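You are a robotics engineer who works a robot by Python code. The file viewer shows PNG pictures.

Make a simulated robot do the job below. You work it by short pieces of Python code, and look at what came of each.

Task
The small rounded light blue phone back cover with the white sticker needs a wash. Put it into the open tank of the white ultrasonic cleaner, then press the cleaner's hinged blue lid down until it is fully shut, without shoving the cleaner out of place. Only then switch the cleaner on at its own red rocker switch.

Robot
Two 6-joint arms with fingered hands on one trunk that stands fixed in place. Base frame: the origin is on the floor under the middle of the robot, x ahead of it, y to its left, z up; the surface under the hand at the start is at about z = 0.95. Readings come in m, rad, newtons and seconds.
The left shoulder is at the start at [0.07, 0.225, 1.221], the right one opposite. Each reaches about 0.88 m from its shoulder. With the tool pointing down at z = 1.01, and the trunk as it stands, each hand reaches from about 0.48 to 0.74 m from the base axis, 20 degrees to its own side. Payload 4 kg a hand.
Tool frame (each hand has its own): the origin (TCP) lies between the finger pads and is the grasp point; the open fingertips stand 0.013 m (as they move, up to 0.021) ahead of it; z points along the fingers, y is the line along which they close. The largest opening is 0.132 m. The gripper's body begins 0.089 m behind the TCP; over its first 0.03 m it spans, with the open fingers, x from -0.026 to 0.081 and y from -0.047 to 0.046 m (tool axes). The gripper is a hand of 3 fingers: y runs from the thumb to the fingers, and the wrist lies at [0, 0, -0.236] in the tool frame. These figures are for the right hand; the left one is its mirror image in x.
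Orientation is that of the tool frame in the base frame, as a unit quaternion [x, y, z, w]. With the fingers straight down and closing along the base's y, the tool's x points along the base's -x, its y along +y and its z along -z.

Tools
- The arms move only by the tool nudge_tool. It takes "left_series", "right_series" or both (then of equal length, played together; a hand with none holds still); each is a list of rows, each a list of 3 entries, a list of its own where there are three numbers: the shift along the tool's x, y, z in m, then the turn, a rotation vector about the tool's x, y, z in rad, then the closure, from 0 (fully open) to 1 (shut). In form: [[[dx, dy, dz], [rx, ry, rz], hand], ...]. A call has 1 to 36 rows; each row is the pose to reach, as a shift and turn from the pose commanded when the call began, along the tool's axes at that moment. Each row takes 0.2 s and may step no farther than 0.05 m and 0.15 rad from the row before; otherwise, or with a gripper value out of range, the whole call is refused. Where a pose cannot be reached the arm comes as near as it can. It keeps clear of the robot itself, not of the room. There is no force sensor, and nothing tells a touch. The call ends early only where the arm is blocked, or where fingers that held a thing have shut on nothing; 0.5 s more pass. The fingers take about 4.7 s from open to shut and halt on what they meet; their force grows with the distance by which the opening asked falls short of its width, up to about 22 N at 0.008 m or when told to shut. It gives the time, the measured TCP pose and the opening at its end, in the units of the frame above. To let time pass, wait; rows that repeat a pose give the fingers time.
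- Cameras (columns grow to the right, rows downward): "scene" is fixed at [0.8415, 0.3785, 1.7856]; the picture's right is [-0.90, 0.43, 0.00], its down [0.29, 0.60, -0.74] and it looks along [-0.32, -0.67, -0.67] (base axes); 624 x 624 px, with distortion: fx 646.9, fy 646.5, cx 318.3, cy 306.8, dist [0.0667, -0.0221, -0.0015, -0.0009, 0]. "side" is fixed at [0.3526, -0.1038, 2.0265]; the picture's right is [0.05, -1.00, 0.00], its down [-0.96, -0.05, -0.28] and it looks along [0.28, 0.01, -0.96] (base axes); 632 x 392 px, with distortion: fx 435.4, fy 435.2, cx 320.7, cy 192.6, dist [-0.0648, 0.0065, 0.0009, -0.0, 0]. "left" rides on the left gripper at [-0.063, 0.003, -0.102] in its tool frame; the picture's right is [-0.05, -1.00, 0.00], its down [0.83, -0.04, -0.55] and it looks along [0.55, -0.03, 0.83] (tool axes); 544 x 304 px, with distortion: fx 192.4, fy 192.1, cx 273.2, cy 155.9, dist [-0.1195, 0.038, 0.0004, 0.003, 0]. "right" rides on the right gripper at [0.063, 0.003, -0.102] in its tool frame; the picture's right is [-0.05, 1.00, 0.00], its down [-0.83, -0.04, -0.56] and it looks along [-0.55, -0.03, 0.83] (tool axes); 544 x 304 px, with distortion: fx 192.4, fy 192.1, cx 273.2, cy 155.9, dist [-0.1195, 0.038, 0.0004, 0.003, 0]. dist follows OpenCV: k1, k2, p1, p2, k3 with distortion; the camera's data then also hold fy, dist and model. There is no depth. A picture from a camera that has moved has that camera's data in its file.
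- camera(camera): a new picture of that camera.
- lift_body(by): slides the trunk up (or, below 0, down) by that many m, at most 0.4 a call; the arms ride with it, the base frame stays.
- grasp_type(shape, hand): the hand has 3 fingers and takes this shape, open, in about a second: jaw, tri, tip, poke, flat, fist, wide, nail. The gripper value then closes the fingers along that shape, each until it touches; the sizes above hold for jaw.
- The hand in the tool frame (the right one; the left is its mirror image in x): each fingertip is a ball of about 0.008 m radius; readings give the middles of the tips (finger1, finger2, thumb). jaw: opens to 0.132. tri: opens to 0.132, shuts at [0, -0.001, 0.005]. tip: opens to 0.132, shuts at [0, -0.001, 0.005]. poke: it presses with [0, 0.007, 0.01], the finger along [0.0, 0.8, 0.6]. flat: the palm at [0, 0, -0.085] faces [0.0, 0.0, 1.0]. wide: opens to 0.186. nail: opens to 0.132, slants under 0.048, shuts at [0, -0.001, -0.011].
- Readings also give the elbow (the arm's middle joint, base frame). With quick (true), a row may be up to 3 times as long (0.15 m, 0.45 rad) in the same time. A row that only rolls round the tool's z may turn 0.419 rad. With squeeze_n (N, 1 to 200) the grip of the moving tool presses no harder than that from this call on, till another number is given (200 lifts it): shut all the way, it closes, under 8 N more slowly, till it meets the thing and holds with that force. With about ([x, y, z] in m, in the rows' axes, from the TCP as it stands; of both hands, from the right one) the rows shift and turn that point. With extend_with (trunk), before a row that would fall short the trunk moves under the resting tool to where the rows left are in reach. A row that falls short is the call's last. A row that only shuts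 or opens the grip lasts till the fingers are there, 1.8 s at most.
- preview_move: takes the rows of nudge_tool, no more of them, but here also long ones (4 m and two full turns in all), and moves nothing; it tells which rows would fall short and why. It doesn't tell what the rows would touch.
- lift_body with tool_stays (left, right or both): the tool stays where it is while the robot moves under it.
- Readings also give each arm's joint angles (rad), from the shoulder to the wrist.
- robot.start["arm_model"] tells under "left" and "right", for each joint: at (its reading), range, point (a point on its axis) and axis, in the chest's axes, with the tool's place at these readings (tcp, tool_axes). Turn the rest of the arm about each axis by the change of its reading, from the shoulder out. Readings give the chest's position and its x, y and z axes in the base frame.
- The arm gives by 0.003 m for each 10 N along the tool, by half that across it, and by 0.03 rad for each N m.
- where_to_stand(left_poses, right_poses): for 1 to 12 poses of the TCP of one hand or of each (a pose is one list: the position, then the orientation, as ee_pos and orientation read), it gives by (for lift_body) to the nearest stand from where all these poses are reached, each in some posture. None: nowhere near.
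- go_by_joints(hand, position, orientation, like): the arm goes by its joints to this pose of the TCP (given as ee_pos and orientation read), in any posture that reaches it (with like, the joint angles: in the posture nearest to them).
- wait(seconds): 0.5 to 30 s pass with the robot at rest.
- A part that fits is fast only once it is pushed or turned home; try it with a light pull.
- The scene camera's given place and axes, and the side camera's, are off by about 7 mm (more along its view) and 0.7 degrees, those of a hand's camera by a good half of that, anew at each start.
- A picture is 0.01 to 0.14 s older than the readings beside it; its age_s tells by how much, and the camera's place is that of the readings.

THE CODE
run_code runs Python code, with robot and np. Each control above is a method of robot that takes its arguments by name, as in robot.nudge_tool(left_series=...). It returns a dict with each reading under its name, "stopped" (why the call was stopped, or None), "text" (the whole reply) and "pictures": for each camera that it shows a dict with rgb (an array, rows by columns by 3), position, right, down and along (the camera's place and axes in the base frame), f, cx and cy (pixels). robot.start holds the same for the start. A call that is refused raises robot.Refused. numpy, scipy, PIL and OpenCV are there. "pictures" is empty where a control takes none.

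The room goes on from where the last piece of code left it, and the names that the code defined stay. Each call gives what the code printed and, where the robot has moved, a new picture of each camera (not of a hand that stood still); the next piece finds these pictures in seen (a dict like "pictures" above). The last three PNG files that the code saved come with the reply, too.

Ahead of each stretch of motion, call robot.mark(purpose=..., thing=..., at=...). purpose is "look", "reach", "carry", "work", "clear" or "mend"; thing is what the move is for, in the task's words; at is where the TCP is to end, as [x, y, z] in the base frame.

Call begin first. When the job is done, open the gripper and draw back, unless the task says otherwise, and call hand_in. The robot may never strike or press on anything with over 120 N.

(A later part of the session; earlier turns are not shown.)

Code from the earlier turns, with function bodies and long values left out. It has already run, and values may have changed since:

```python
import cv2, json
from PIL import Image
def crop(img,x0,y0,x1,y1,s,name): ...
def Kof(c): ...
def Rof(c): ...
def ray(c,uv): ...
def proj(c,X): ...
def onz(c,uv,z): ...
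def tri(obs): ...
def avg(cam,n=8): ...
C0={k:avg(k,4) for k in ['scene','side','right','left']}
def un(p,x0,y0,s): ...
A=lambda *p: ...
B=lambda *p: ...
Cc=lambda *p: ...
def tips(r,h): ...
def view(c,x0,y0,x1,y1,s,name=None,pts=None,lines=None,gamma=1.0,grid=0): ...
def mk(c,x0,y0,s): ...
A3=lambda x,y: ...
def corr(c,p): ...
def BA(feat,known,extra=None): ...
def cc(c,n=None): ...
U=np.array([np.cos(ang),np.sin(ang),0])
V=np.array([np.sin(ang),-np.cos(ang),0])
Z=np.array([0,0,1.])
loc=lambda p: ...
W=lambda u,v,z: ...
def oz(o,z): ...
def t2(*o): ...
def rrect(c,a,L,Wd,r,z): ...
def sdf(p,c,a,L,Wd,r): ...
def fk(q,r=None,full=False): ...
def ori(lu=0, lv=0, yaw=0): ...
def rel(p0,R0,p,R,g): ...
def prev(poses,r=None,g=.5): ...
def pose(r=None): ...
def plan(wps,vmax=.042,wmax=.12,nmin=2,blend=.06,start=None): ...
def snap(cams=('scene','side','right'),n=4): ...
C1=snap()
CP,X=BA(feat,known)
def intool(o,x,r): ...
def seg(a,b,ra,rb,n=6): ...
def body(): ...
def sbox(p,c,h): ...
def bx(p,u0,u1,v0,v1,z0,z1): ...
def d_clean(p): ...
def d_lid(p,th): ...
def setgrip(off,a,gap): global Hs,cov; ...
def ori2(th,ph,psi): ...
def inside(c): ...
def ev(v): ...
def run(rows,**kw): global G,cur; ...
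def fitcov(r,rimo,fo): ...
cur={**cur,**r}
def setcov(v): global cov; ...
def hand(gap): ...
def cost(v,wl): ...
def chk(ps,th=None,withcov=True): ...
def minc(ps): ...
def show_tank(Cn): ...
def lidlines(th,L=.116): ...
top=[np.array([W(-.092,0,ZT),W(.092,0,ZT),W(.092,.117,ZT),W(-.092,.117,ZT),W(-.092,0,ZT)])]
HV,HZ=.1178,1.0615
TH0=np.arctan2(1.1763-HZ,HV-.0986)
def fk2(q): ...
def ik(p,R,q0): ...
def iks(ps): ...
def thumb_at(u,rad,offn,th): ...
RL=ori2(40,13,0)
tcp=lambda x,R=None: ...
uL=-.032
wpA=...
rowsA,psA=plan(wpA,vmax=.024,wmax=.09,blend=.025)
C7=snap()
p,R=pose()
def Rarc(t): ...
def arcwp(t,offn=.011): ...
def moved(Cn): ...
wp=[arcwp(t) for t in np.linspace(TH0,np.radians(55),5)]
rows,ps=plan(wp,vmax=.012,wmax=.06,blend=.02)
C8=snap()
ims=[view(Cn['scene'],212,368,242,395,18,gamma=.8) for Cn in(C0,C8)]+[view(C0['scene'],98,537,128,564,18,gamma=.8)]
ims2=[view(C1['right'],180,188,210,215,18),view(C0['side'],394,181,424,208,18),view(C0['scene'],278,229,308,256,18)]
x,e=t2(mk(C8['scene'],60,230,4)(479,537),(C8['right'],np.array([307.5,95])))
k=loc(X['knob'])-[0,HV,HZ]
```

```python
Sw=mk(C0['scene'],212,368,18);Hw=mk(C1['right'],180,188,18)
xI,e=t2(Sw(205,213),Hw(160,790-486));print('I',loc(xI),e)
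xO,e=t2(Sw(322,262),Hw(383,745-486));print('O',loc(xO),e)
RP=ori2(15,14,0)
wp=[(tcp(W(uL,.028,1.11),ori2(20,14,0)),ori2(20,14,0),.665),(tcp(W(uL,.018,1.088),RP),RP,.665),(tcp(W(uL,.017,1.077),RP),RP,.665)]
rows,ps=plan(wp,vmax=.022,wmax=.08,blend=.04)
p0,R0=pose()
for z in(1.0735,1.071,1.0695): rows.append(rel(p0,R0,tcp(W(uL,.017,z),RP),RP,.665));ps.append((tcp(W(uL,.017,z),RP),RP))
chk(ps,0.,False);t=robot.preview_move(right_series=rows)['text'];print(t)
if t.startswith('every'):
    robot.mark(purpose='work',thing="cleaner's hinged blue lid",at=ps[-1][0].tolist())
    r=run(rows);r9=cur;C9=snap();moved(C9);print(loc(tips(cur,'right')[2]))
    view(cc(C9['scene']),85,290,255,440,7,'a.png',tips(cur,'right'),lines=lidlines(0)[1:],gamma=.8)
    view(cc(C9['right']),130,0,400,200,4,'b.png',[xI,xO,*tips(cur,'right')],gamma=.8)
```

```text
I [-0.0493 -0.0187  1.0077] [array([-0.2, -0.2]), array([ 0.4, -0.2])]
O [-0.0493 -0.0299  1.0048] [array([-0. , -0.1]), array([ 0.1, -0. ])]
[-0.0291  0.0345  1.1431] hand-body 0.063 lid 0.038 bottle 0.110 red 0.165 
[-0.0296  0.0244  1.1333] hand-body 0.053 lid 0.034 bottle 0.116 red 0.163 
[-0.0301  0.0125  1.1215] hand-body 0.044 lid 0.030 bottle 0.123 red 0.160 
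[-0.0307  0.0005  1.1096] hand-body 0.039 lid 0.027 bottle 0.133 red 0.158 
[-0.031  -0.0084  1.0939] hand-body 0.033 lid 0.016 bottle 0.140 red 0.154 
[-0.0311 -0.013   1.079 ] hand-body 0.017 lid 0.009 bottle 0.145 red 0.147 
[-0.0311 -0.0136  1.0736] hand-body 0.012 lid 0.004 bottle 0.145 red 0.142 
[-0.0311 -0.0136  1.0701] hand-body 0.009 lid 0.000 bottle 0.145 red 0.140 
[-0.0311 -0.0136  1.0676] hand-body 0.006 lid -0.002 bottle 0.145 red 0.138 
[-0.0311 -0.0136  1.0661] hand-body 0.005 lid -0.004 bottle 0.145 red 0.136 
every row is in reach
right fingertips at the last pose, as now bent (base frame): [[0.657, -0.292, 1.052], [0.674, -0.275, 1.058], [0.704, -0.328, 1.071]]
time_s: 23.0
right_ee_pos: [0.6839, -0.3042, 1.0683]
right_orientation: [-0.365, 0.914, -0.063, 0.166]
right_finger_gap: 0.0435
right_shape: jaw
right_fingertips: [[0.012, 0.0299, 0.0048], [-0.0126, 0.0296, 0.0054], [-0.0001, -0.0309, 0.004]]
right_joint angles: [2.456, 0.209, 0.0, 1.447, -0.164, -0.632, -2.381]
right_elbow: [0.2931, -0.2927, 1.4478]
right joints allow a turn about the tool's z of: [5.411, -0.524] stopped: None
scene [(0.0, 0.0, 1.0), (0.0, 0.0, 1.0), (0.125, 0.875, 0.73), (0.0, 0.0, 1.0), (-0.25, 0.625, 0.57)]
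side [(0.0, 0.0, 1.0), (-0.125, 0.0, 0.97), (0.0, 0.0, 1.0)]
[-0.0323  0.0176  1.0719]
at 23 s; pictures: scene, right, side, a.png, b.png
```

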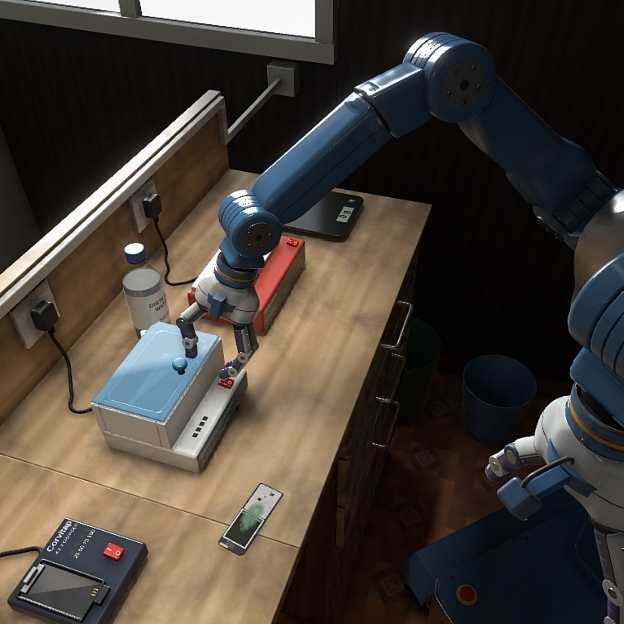

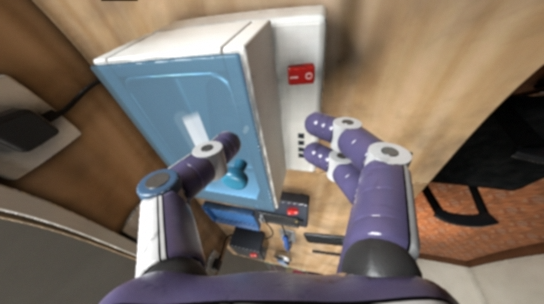

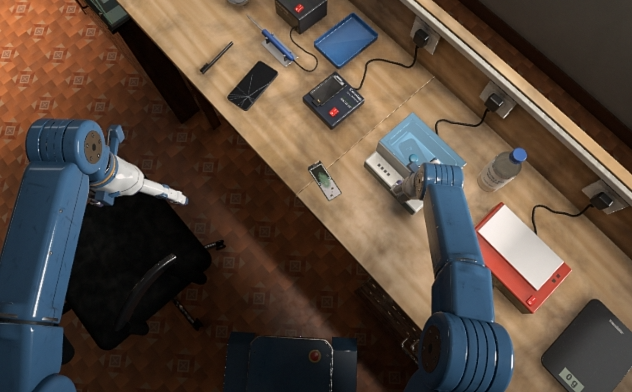

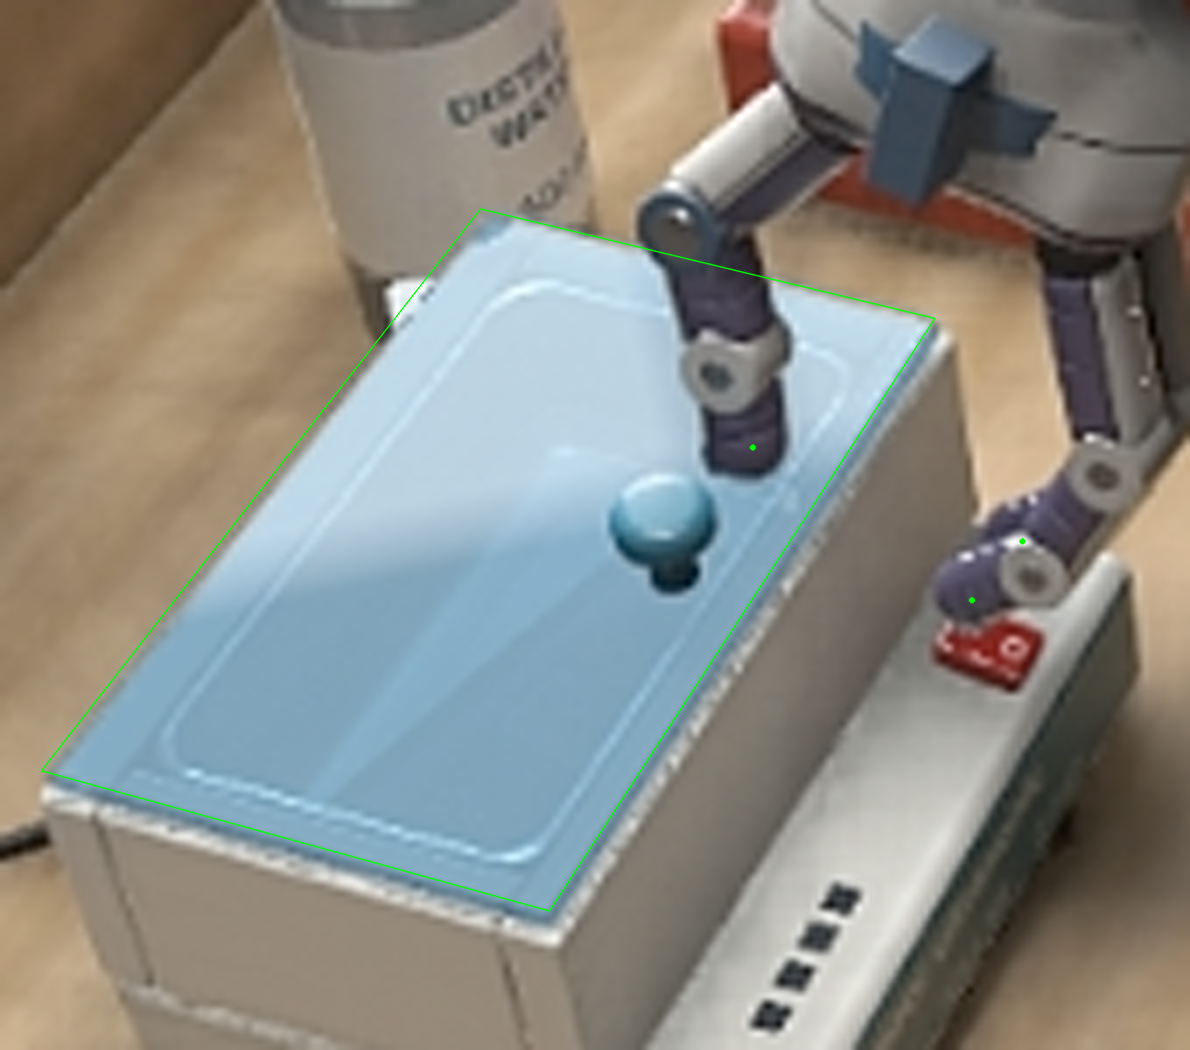

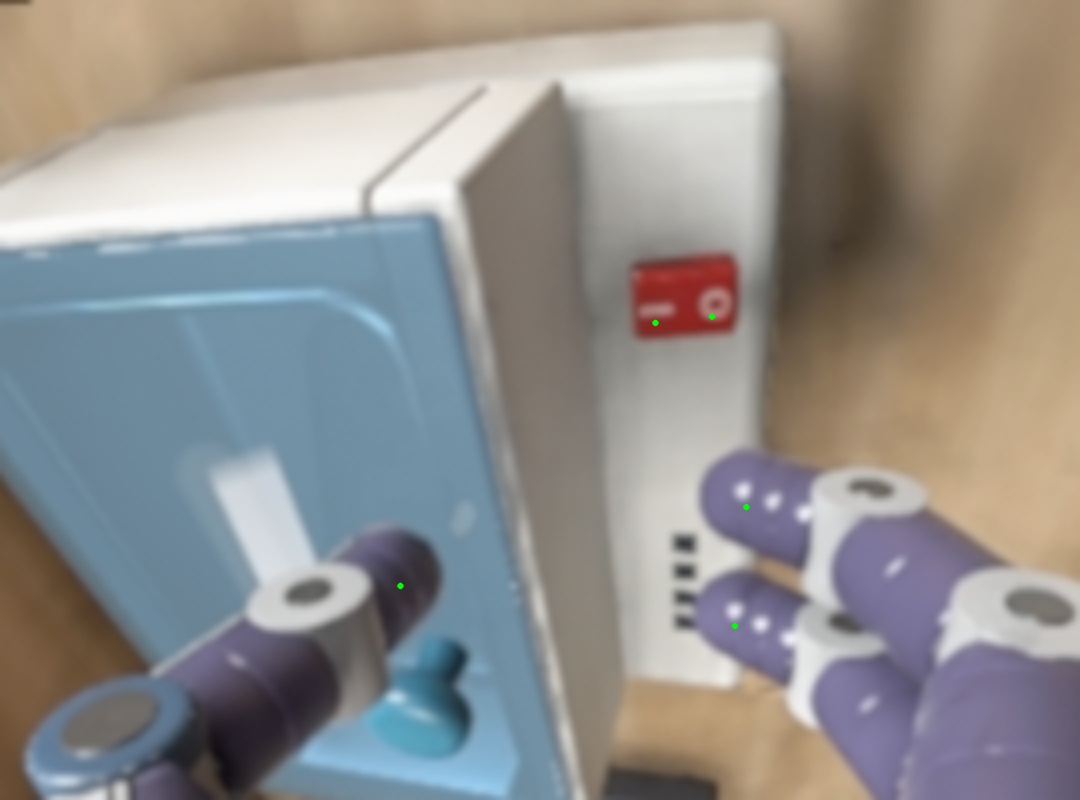

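```python
pm,Rm=pose();start=(pm-.002*Z,RP)
RS=ori2(8,26,0);us,vs=-.0497,-.0185
wp=[(tcp(W(uL-.002,.014,1.086),RP),RP,.665),(tcp(W(-.045,-.023,1.083),ori2(10,23,0)),ori2(10,23,0),.665),(tcp(W(us,-.022,1.055),RS),RS,.665),(tcp(W(us,vs,1.026),RS),RS,.665)]
rows,ps=plan(wp,vmax=.018,wmax=.08,blend=.04,start=start)
chk(ps,0.,False);t=robot.preview_move(right_series=rows)['text'];print(t)
if t.startswith('every'):
    robot.mark(purpose='reach',thing="cleaner's red rocker switch",at=ps[-1][0].tolist())
    r=run(rows);r10=cur;C10=snap();moved(C10);print(loc(tips(cur,'right')[2]))
    th_=tips(cur,'right')[2];Ld=[np.array([th_,np.r_[th_[:2],1.007]])]
    view(cc(C10['scene']),190,320,290,420,10,'a.png',[xI,th_],lines=Ld,gamma=.7)
    view(cc(C10['right']),170,80,320,200,7,'b.png',[xI,xO,*tips(cur,'right')],lines=Ld,gamma=.8)
```

```text
[-0.0319 -0.0141  1.07  ] hand-body 0.008 lid 0.000 bottle 0.145 red 0.139 
[-0.0332 -0.0172  1.0798] hand-body 0.018 lid 0.010 bottle 0.147 red 0.147 
[-0.0371 -0.0305  1.0796] hand-body 0.020 lid 0.012 bottle 0.160 red 0.151 
[-0.0416 -0.0458  1.0763] hand-body 0.023 lid 0.015 bottle 0.175 red 0.155 
[-0.0451 -0.0521  1.0653] hand-body 0.020 lid 0.015 bottle 0.183 red 0.151 
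[-0.0477 -0.0513  1.0484] hand-body 0.013 lid 0.012 bottle 0.183 red 0.139 
[-0.0483 -0.0495  1.0315] hand-body 0.011 lid 0.013 bottle 0.182 red 0.127 
[-0.0483 -0.0481  1.0201] hand-body 0.010 lid 0.011 bottle 0.180 red 0.119 
[-0.0483 -0.0477  1.0163] hand-body 0.010 lid 0.011 bottle 0.180 red 0.117 
every row is in reach
right fingertips at the last pose, as now bent (base frame): [[0.623, -0.283, 0.998], [0.639, -0.266, 1.001], [0.667, -0.315, 1.027]]
time_s: 25.4
right_ee_pos: [0.6466, -0.2929, 1.0173]
right_orientation: [-0.358, 0.904, -0.181, 0.149]
right_finger_gap: 0.0435
right_shape: jaw
right_fingertips: [[0.012, 0.0299, 0.0048], [-0.0126, 0.0296, 0.0054], [-0.0001, -0.0309, 0.004]]
right_joint angles: [2.466, 0.054, 0.0, 1.735, -0.735, -0.368, -1.723]
right_elbow: [0.2943, -0.2412, 1.4549]
right joints allow a turn about the tool's z of: [4.712, -1.222] stopped: None
scene [(0.0, 0.0, 1.0), (0.0, 0.0, 1.0), (0.0, 0.875, 0.74), (0.0, 0.0, 1.0), (-0.25, 0.625, 0.57)]
side [(0.0, 0.0, 1.0), (0.0, 0.0, 1.0), (0.0, 0.0, 1.0)]
[-0.0512 -0.0183  1.0272]
at 25 s; pictures: scene, right, side, a.png, b.png
```

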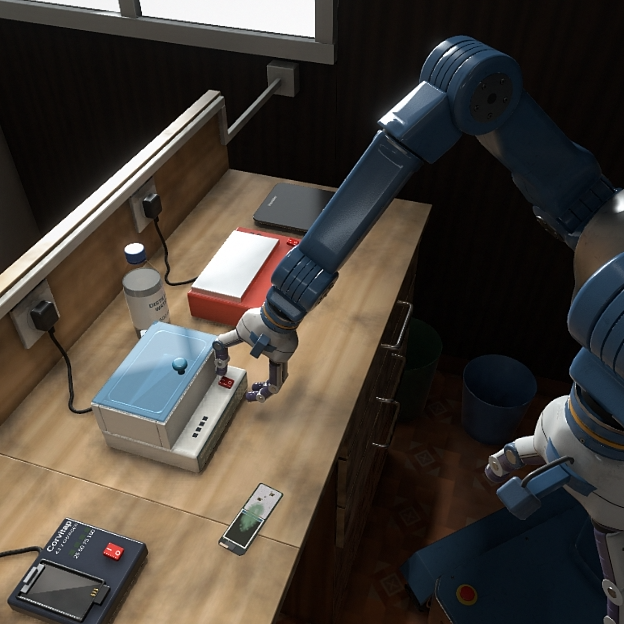

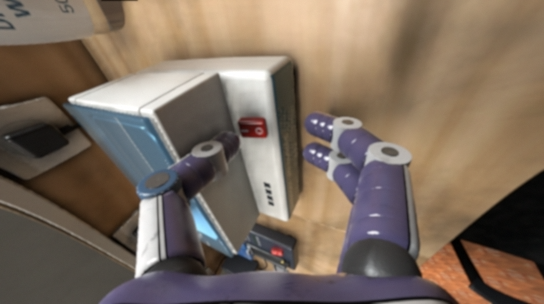

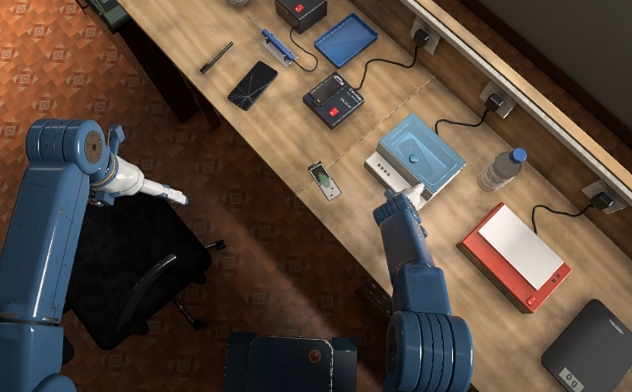

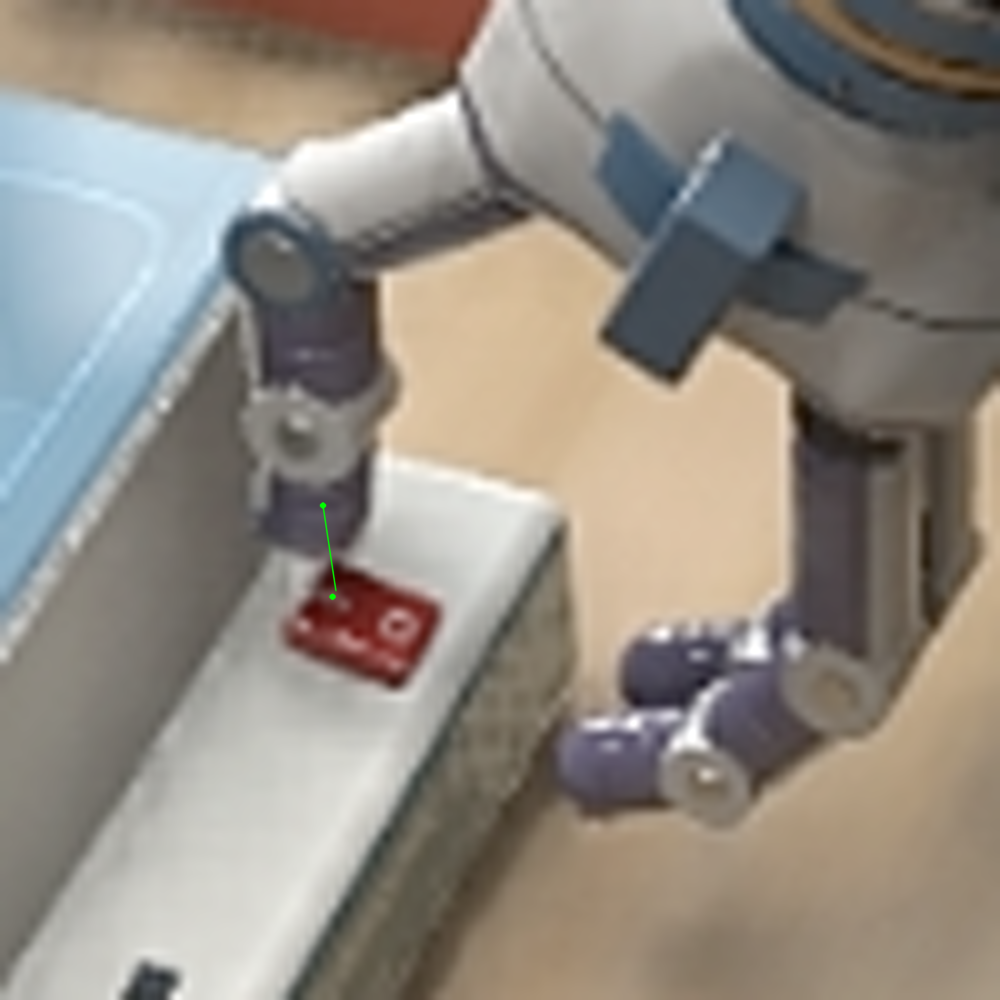

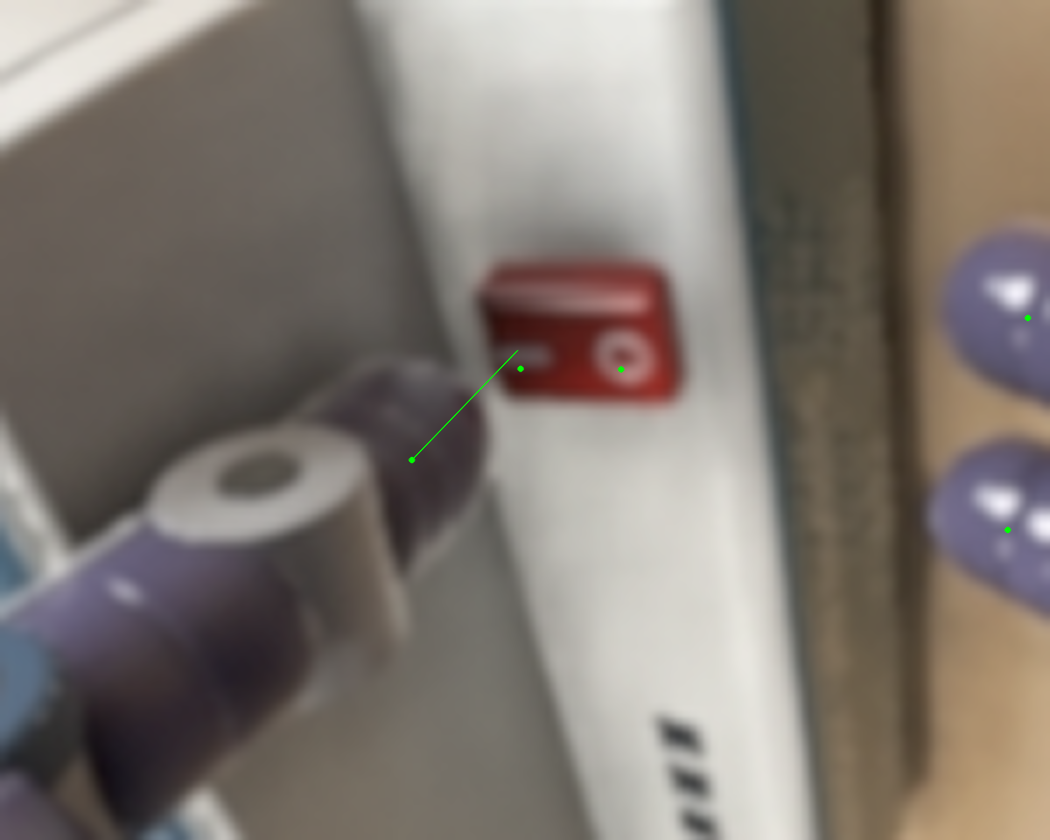

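```python
p0,R0=pose()
rows=[rel(p0,R0,p0+.0012*U-.0007*V-d*Z,R0,.665) for d in(.004,.009,.012,.0145,.016)]
robot.mark(purpose='work',thing="cleaner's red rocker switch",at=(p0-.016*Z).tolist())
r=run(rows);r11=cur;C11=snap();moved(C11);print(loc(tips(cur,'right')[2]))
view(cc(C11['scene']),170,330,290,450,8,'a.png',gamma=.8)
view(cc(C11['right']),170,80,320,220,7,'b.png',gamma=.8)
```

```text
time_s: 26.8
right_ee_pos: [0.6475, -0.2918, 1.0013]
right_orientation: [-0.36, 0.903, -0.181, 0.15]
right_finger_gap: 0.045
right_shape: jaw
right_fingertips: [[0.012, 0.0299, 0.0048], [-0.0126, 0.0296, 0.0054], [0.0, -0.0332, 0.004]]
right_joint angles: [2.431, 0.049, 0.0, 1.733, -0.792, -0.342, -1.658]
right_elbow: [0.303, -0.2383, 1.4446]
right joints allow a turn about the tool's z of: [4.712, -1.222] stopped: None
scene [(3.375, -5.625, 0.95), (0.0, 0.0, 1.0), (0.0, 0.875, 0.74), (0.0, 0.0, 1.0), (-0.25, 0.625, 0.57)]
side [(3.125, 3.125, 0.97), (0.0, 0.0, 0.98), (0.0, 0.0, 1.0)]
[-0.0499 -0.0164  1.0122]
at 27 s; pictures: scene, right, side, a.png, b.png
```

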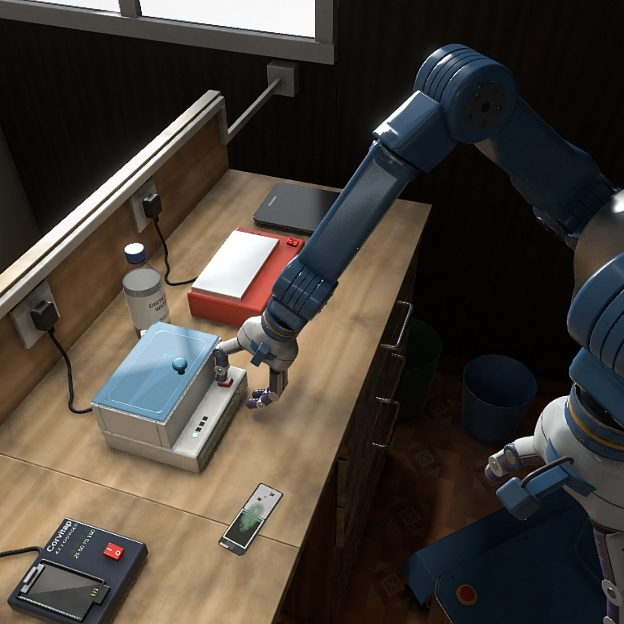

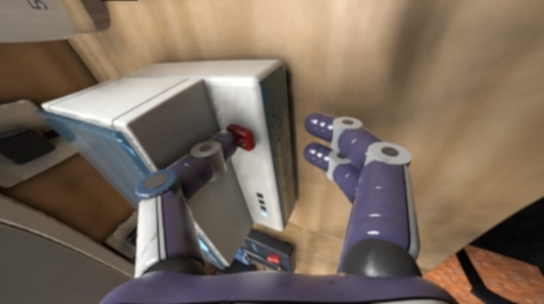

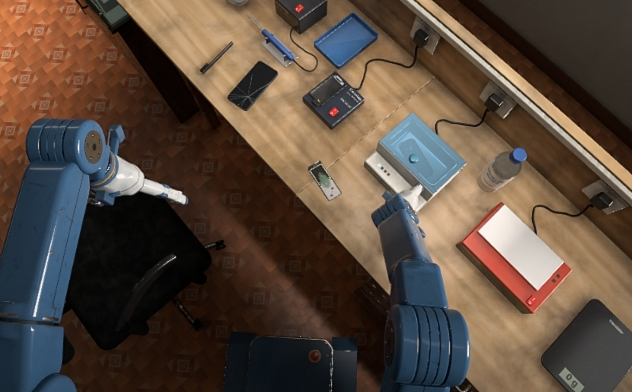

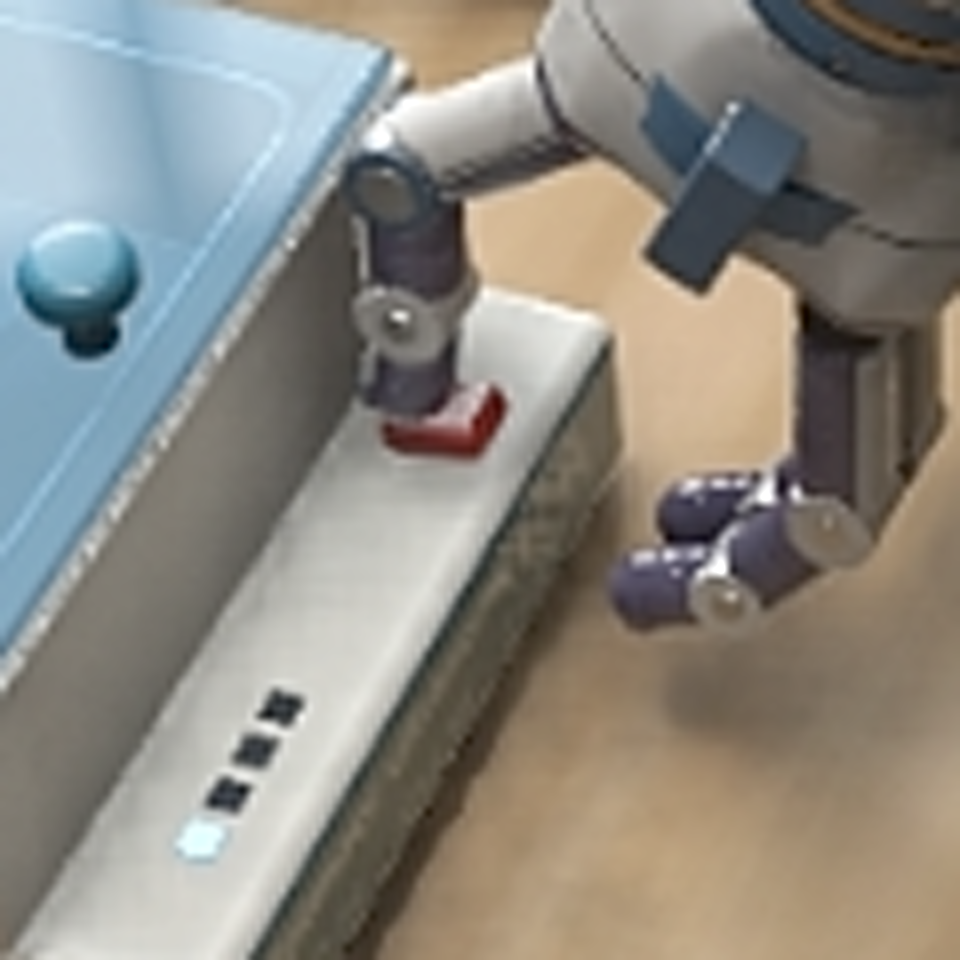

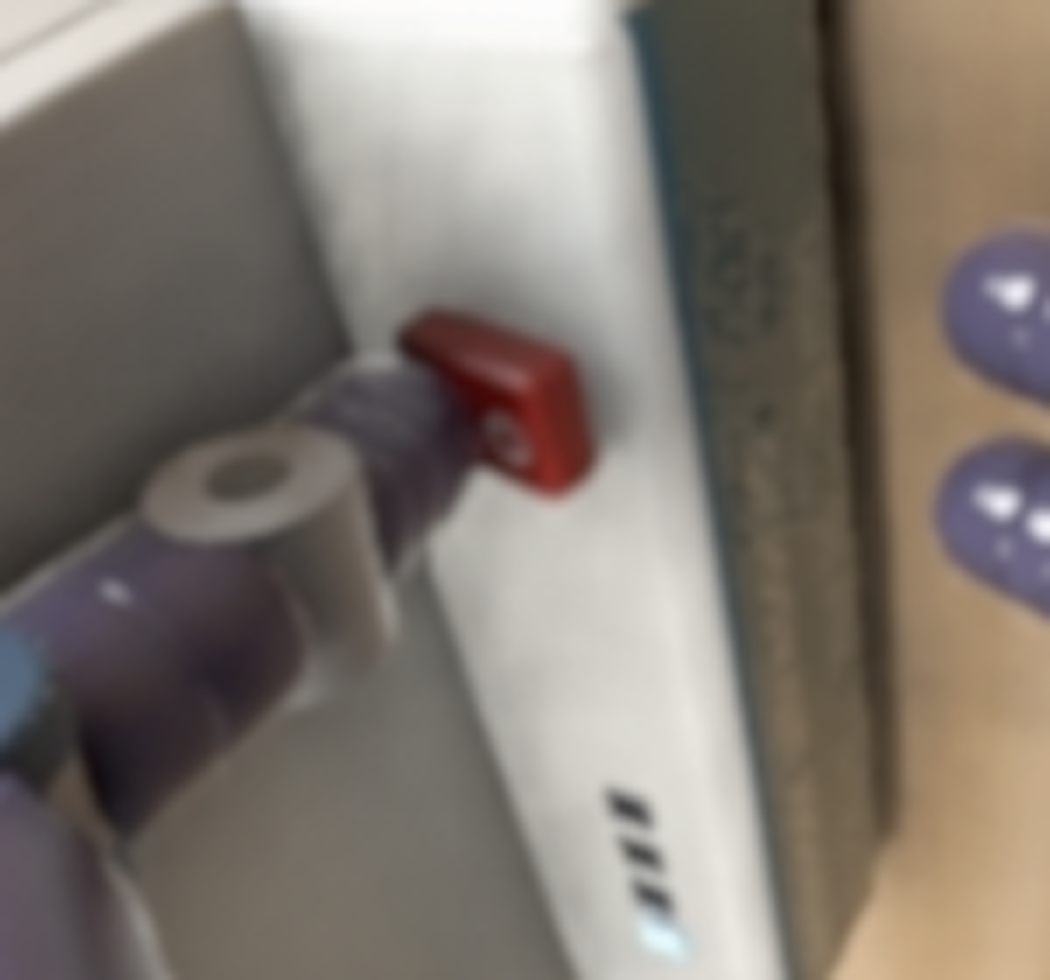

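```python
p0,R0=pose()
wp=[(p0+.03*Z-.002*V,R0,.665),(p0+.075*Z-.03*V-.01*U,ori2(8,20,0),.45),(W(-.09,-.15,1.18),ori2(5,8,0),0.)]
rows,ps=plan(wp,vmax=.022,wmax=.08,blend=.03,nmin=15)
t=robot.preview_move(right_series=rows)['text'];print(t)
if t.startswith('every'):
    robot.mark(purpose='clear',thing="cleaner's red rocker switch",at=ps[-1][0].tolist())
    r=run(rows);C12=snap();moved(C12)
    view(cc(C12['scene']),80,310,260,480,6,'a.png',gamma=.9)
    view(cc(C12['side']),350,95,480,225,7,'b.png')
    Image.fromarray(np.clip(np.abs(C12['scene']['rgb'].astype(int)-C0['scene']['rgb'])*3,0,255).astype(np.uint8)).save('c.png')
```

```text
every row is in reach
right fingertips at the last pose, as now bent (base frame): [[0.517, -0.236, 1.169], [0.534, -0.219, 1.171], [0.569, -0.272, 1.18]]
time_s: 30.1
right_ee_pos: [0.5466, -0.2489, 1.1783]
right_orientation: [-0.381, 0.921, -0.048, 0.066]
right_finger_gap: 0.1315
right_shape: jaw
right_fingertips: [[0.0128, 0.0743, 0.0048], [-0.0118, 0.0747, 0.0052], [0.0004, -0.0748, 0.0047]]
right_joint angles: [2.885, 0.051, 0.0, 1.74, -0.103, -0.969, -2.321]
right_elbow: [0.1798, -0.2419, 1.5242]
right joints allow a turn about the tool's z of: [5.236, -0.698] stopped: None
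scene [(3.375, -5.625, 0.95), (0.0, 0.0, 1.0), (0.0, 0.875, 0.73), (0.0, 0.0, 1.0), (-0.25, 0.625, 0.57)]
side [(3.125, 3.125, 0.97), (0.0, 0.0, 0.98), (0.0, 0.0, 1.0)]
at 30 s; pictures: scene, right, side, a.png, b.png, c.png
```

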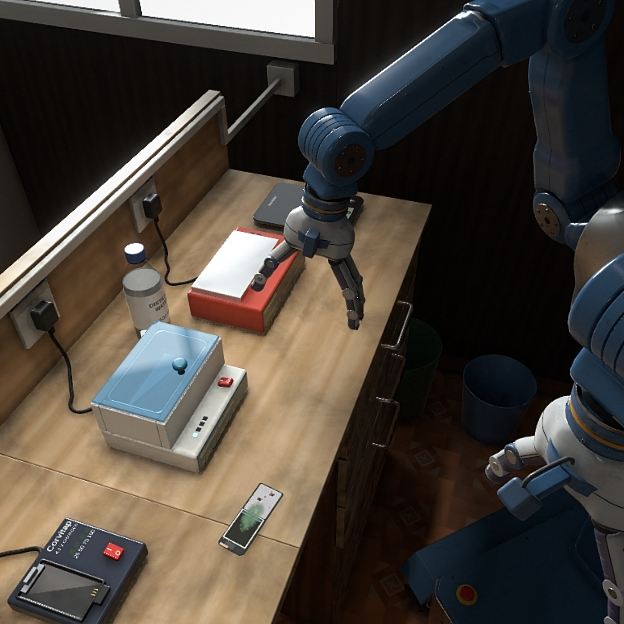

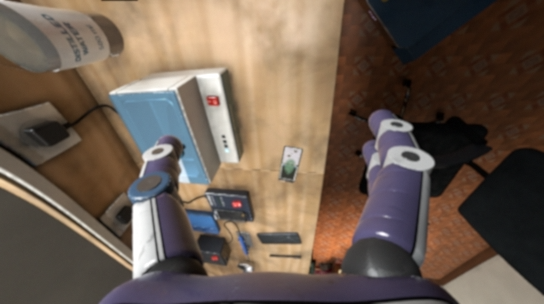

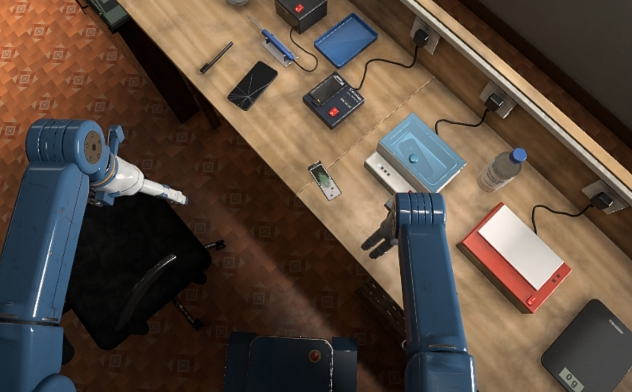

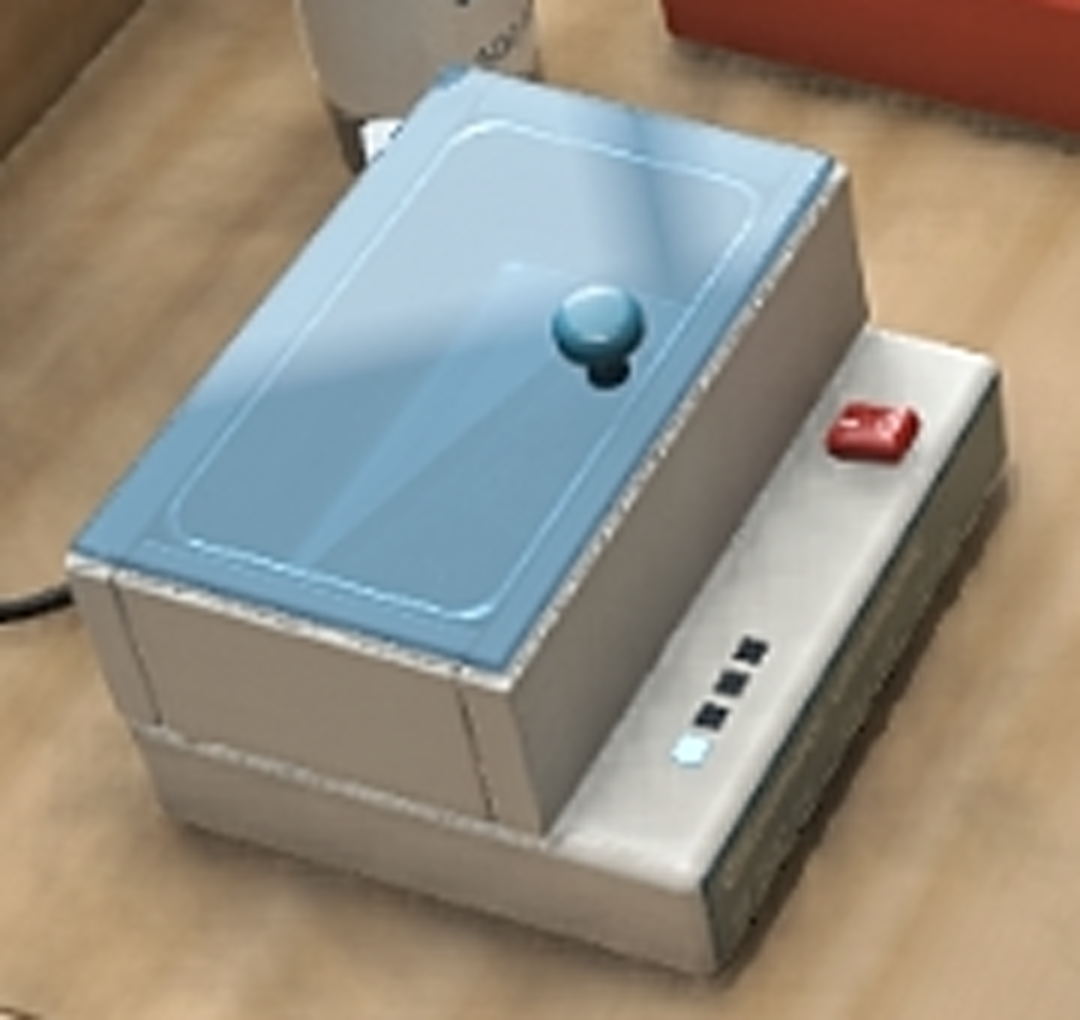

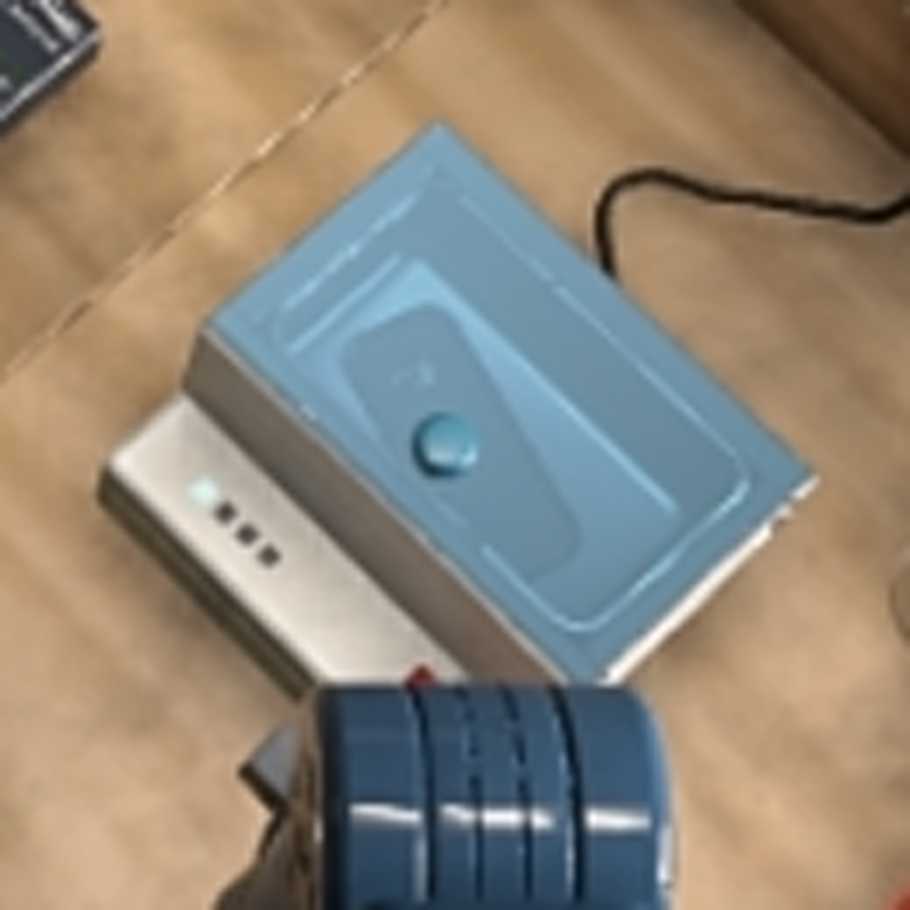

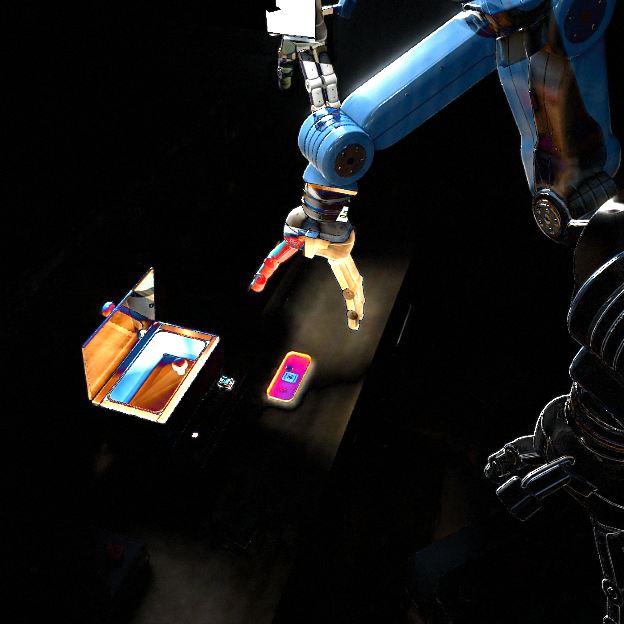

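Request:
hand_in()

```text
Handed in.
```

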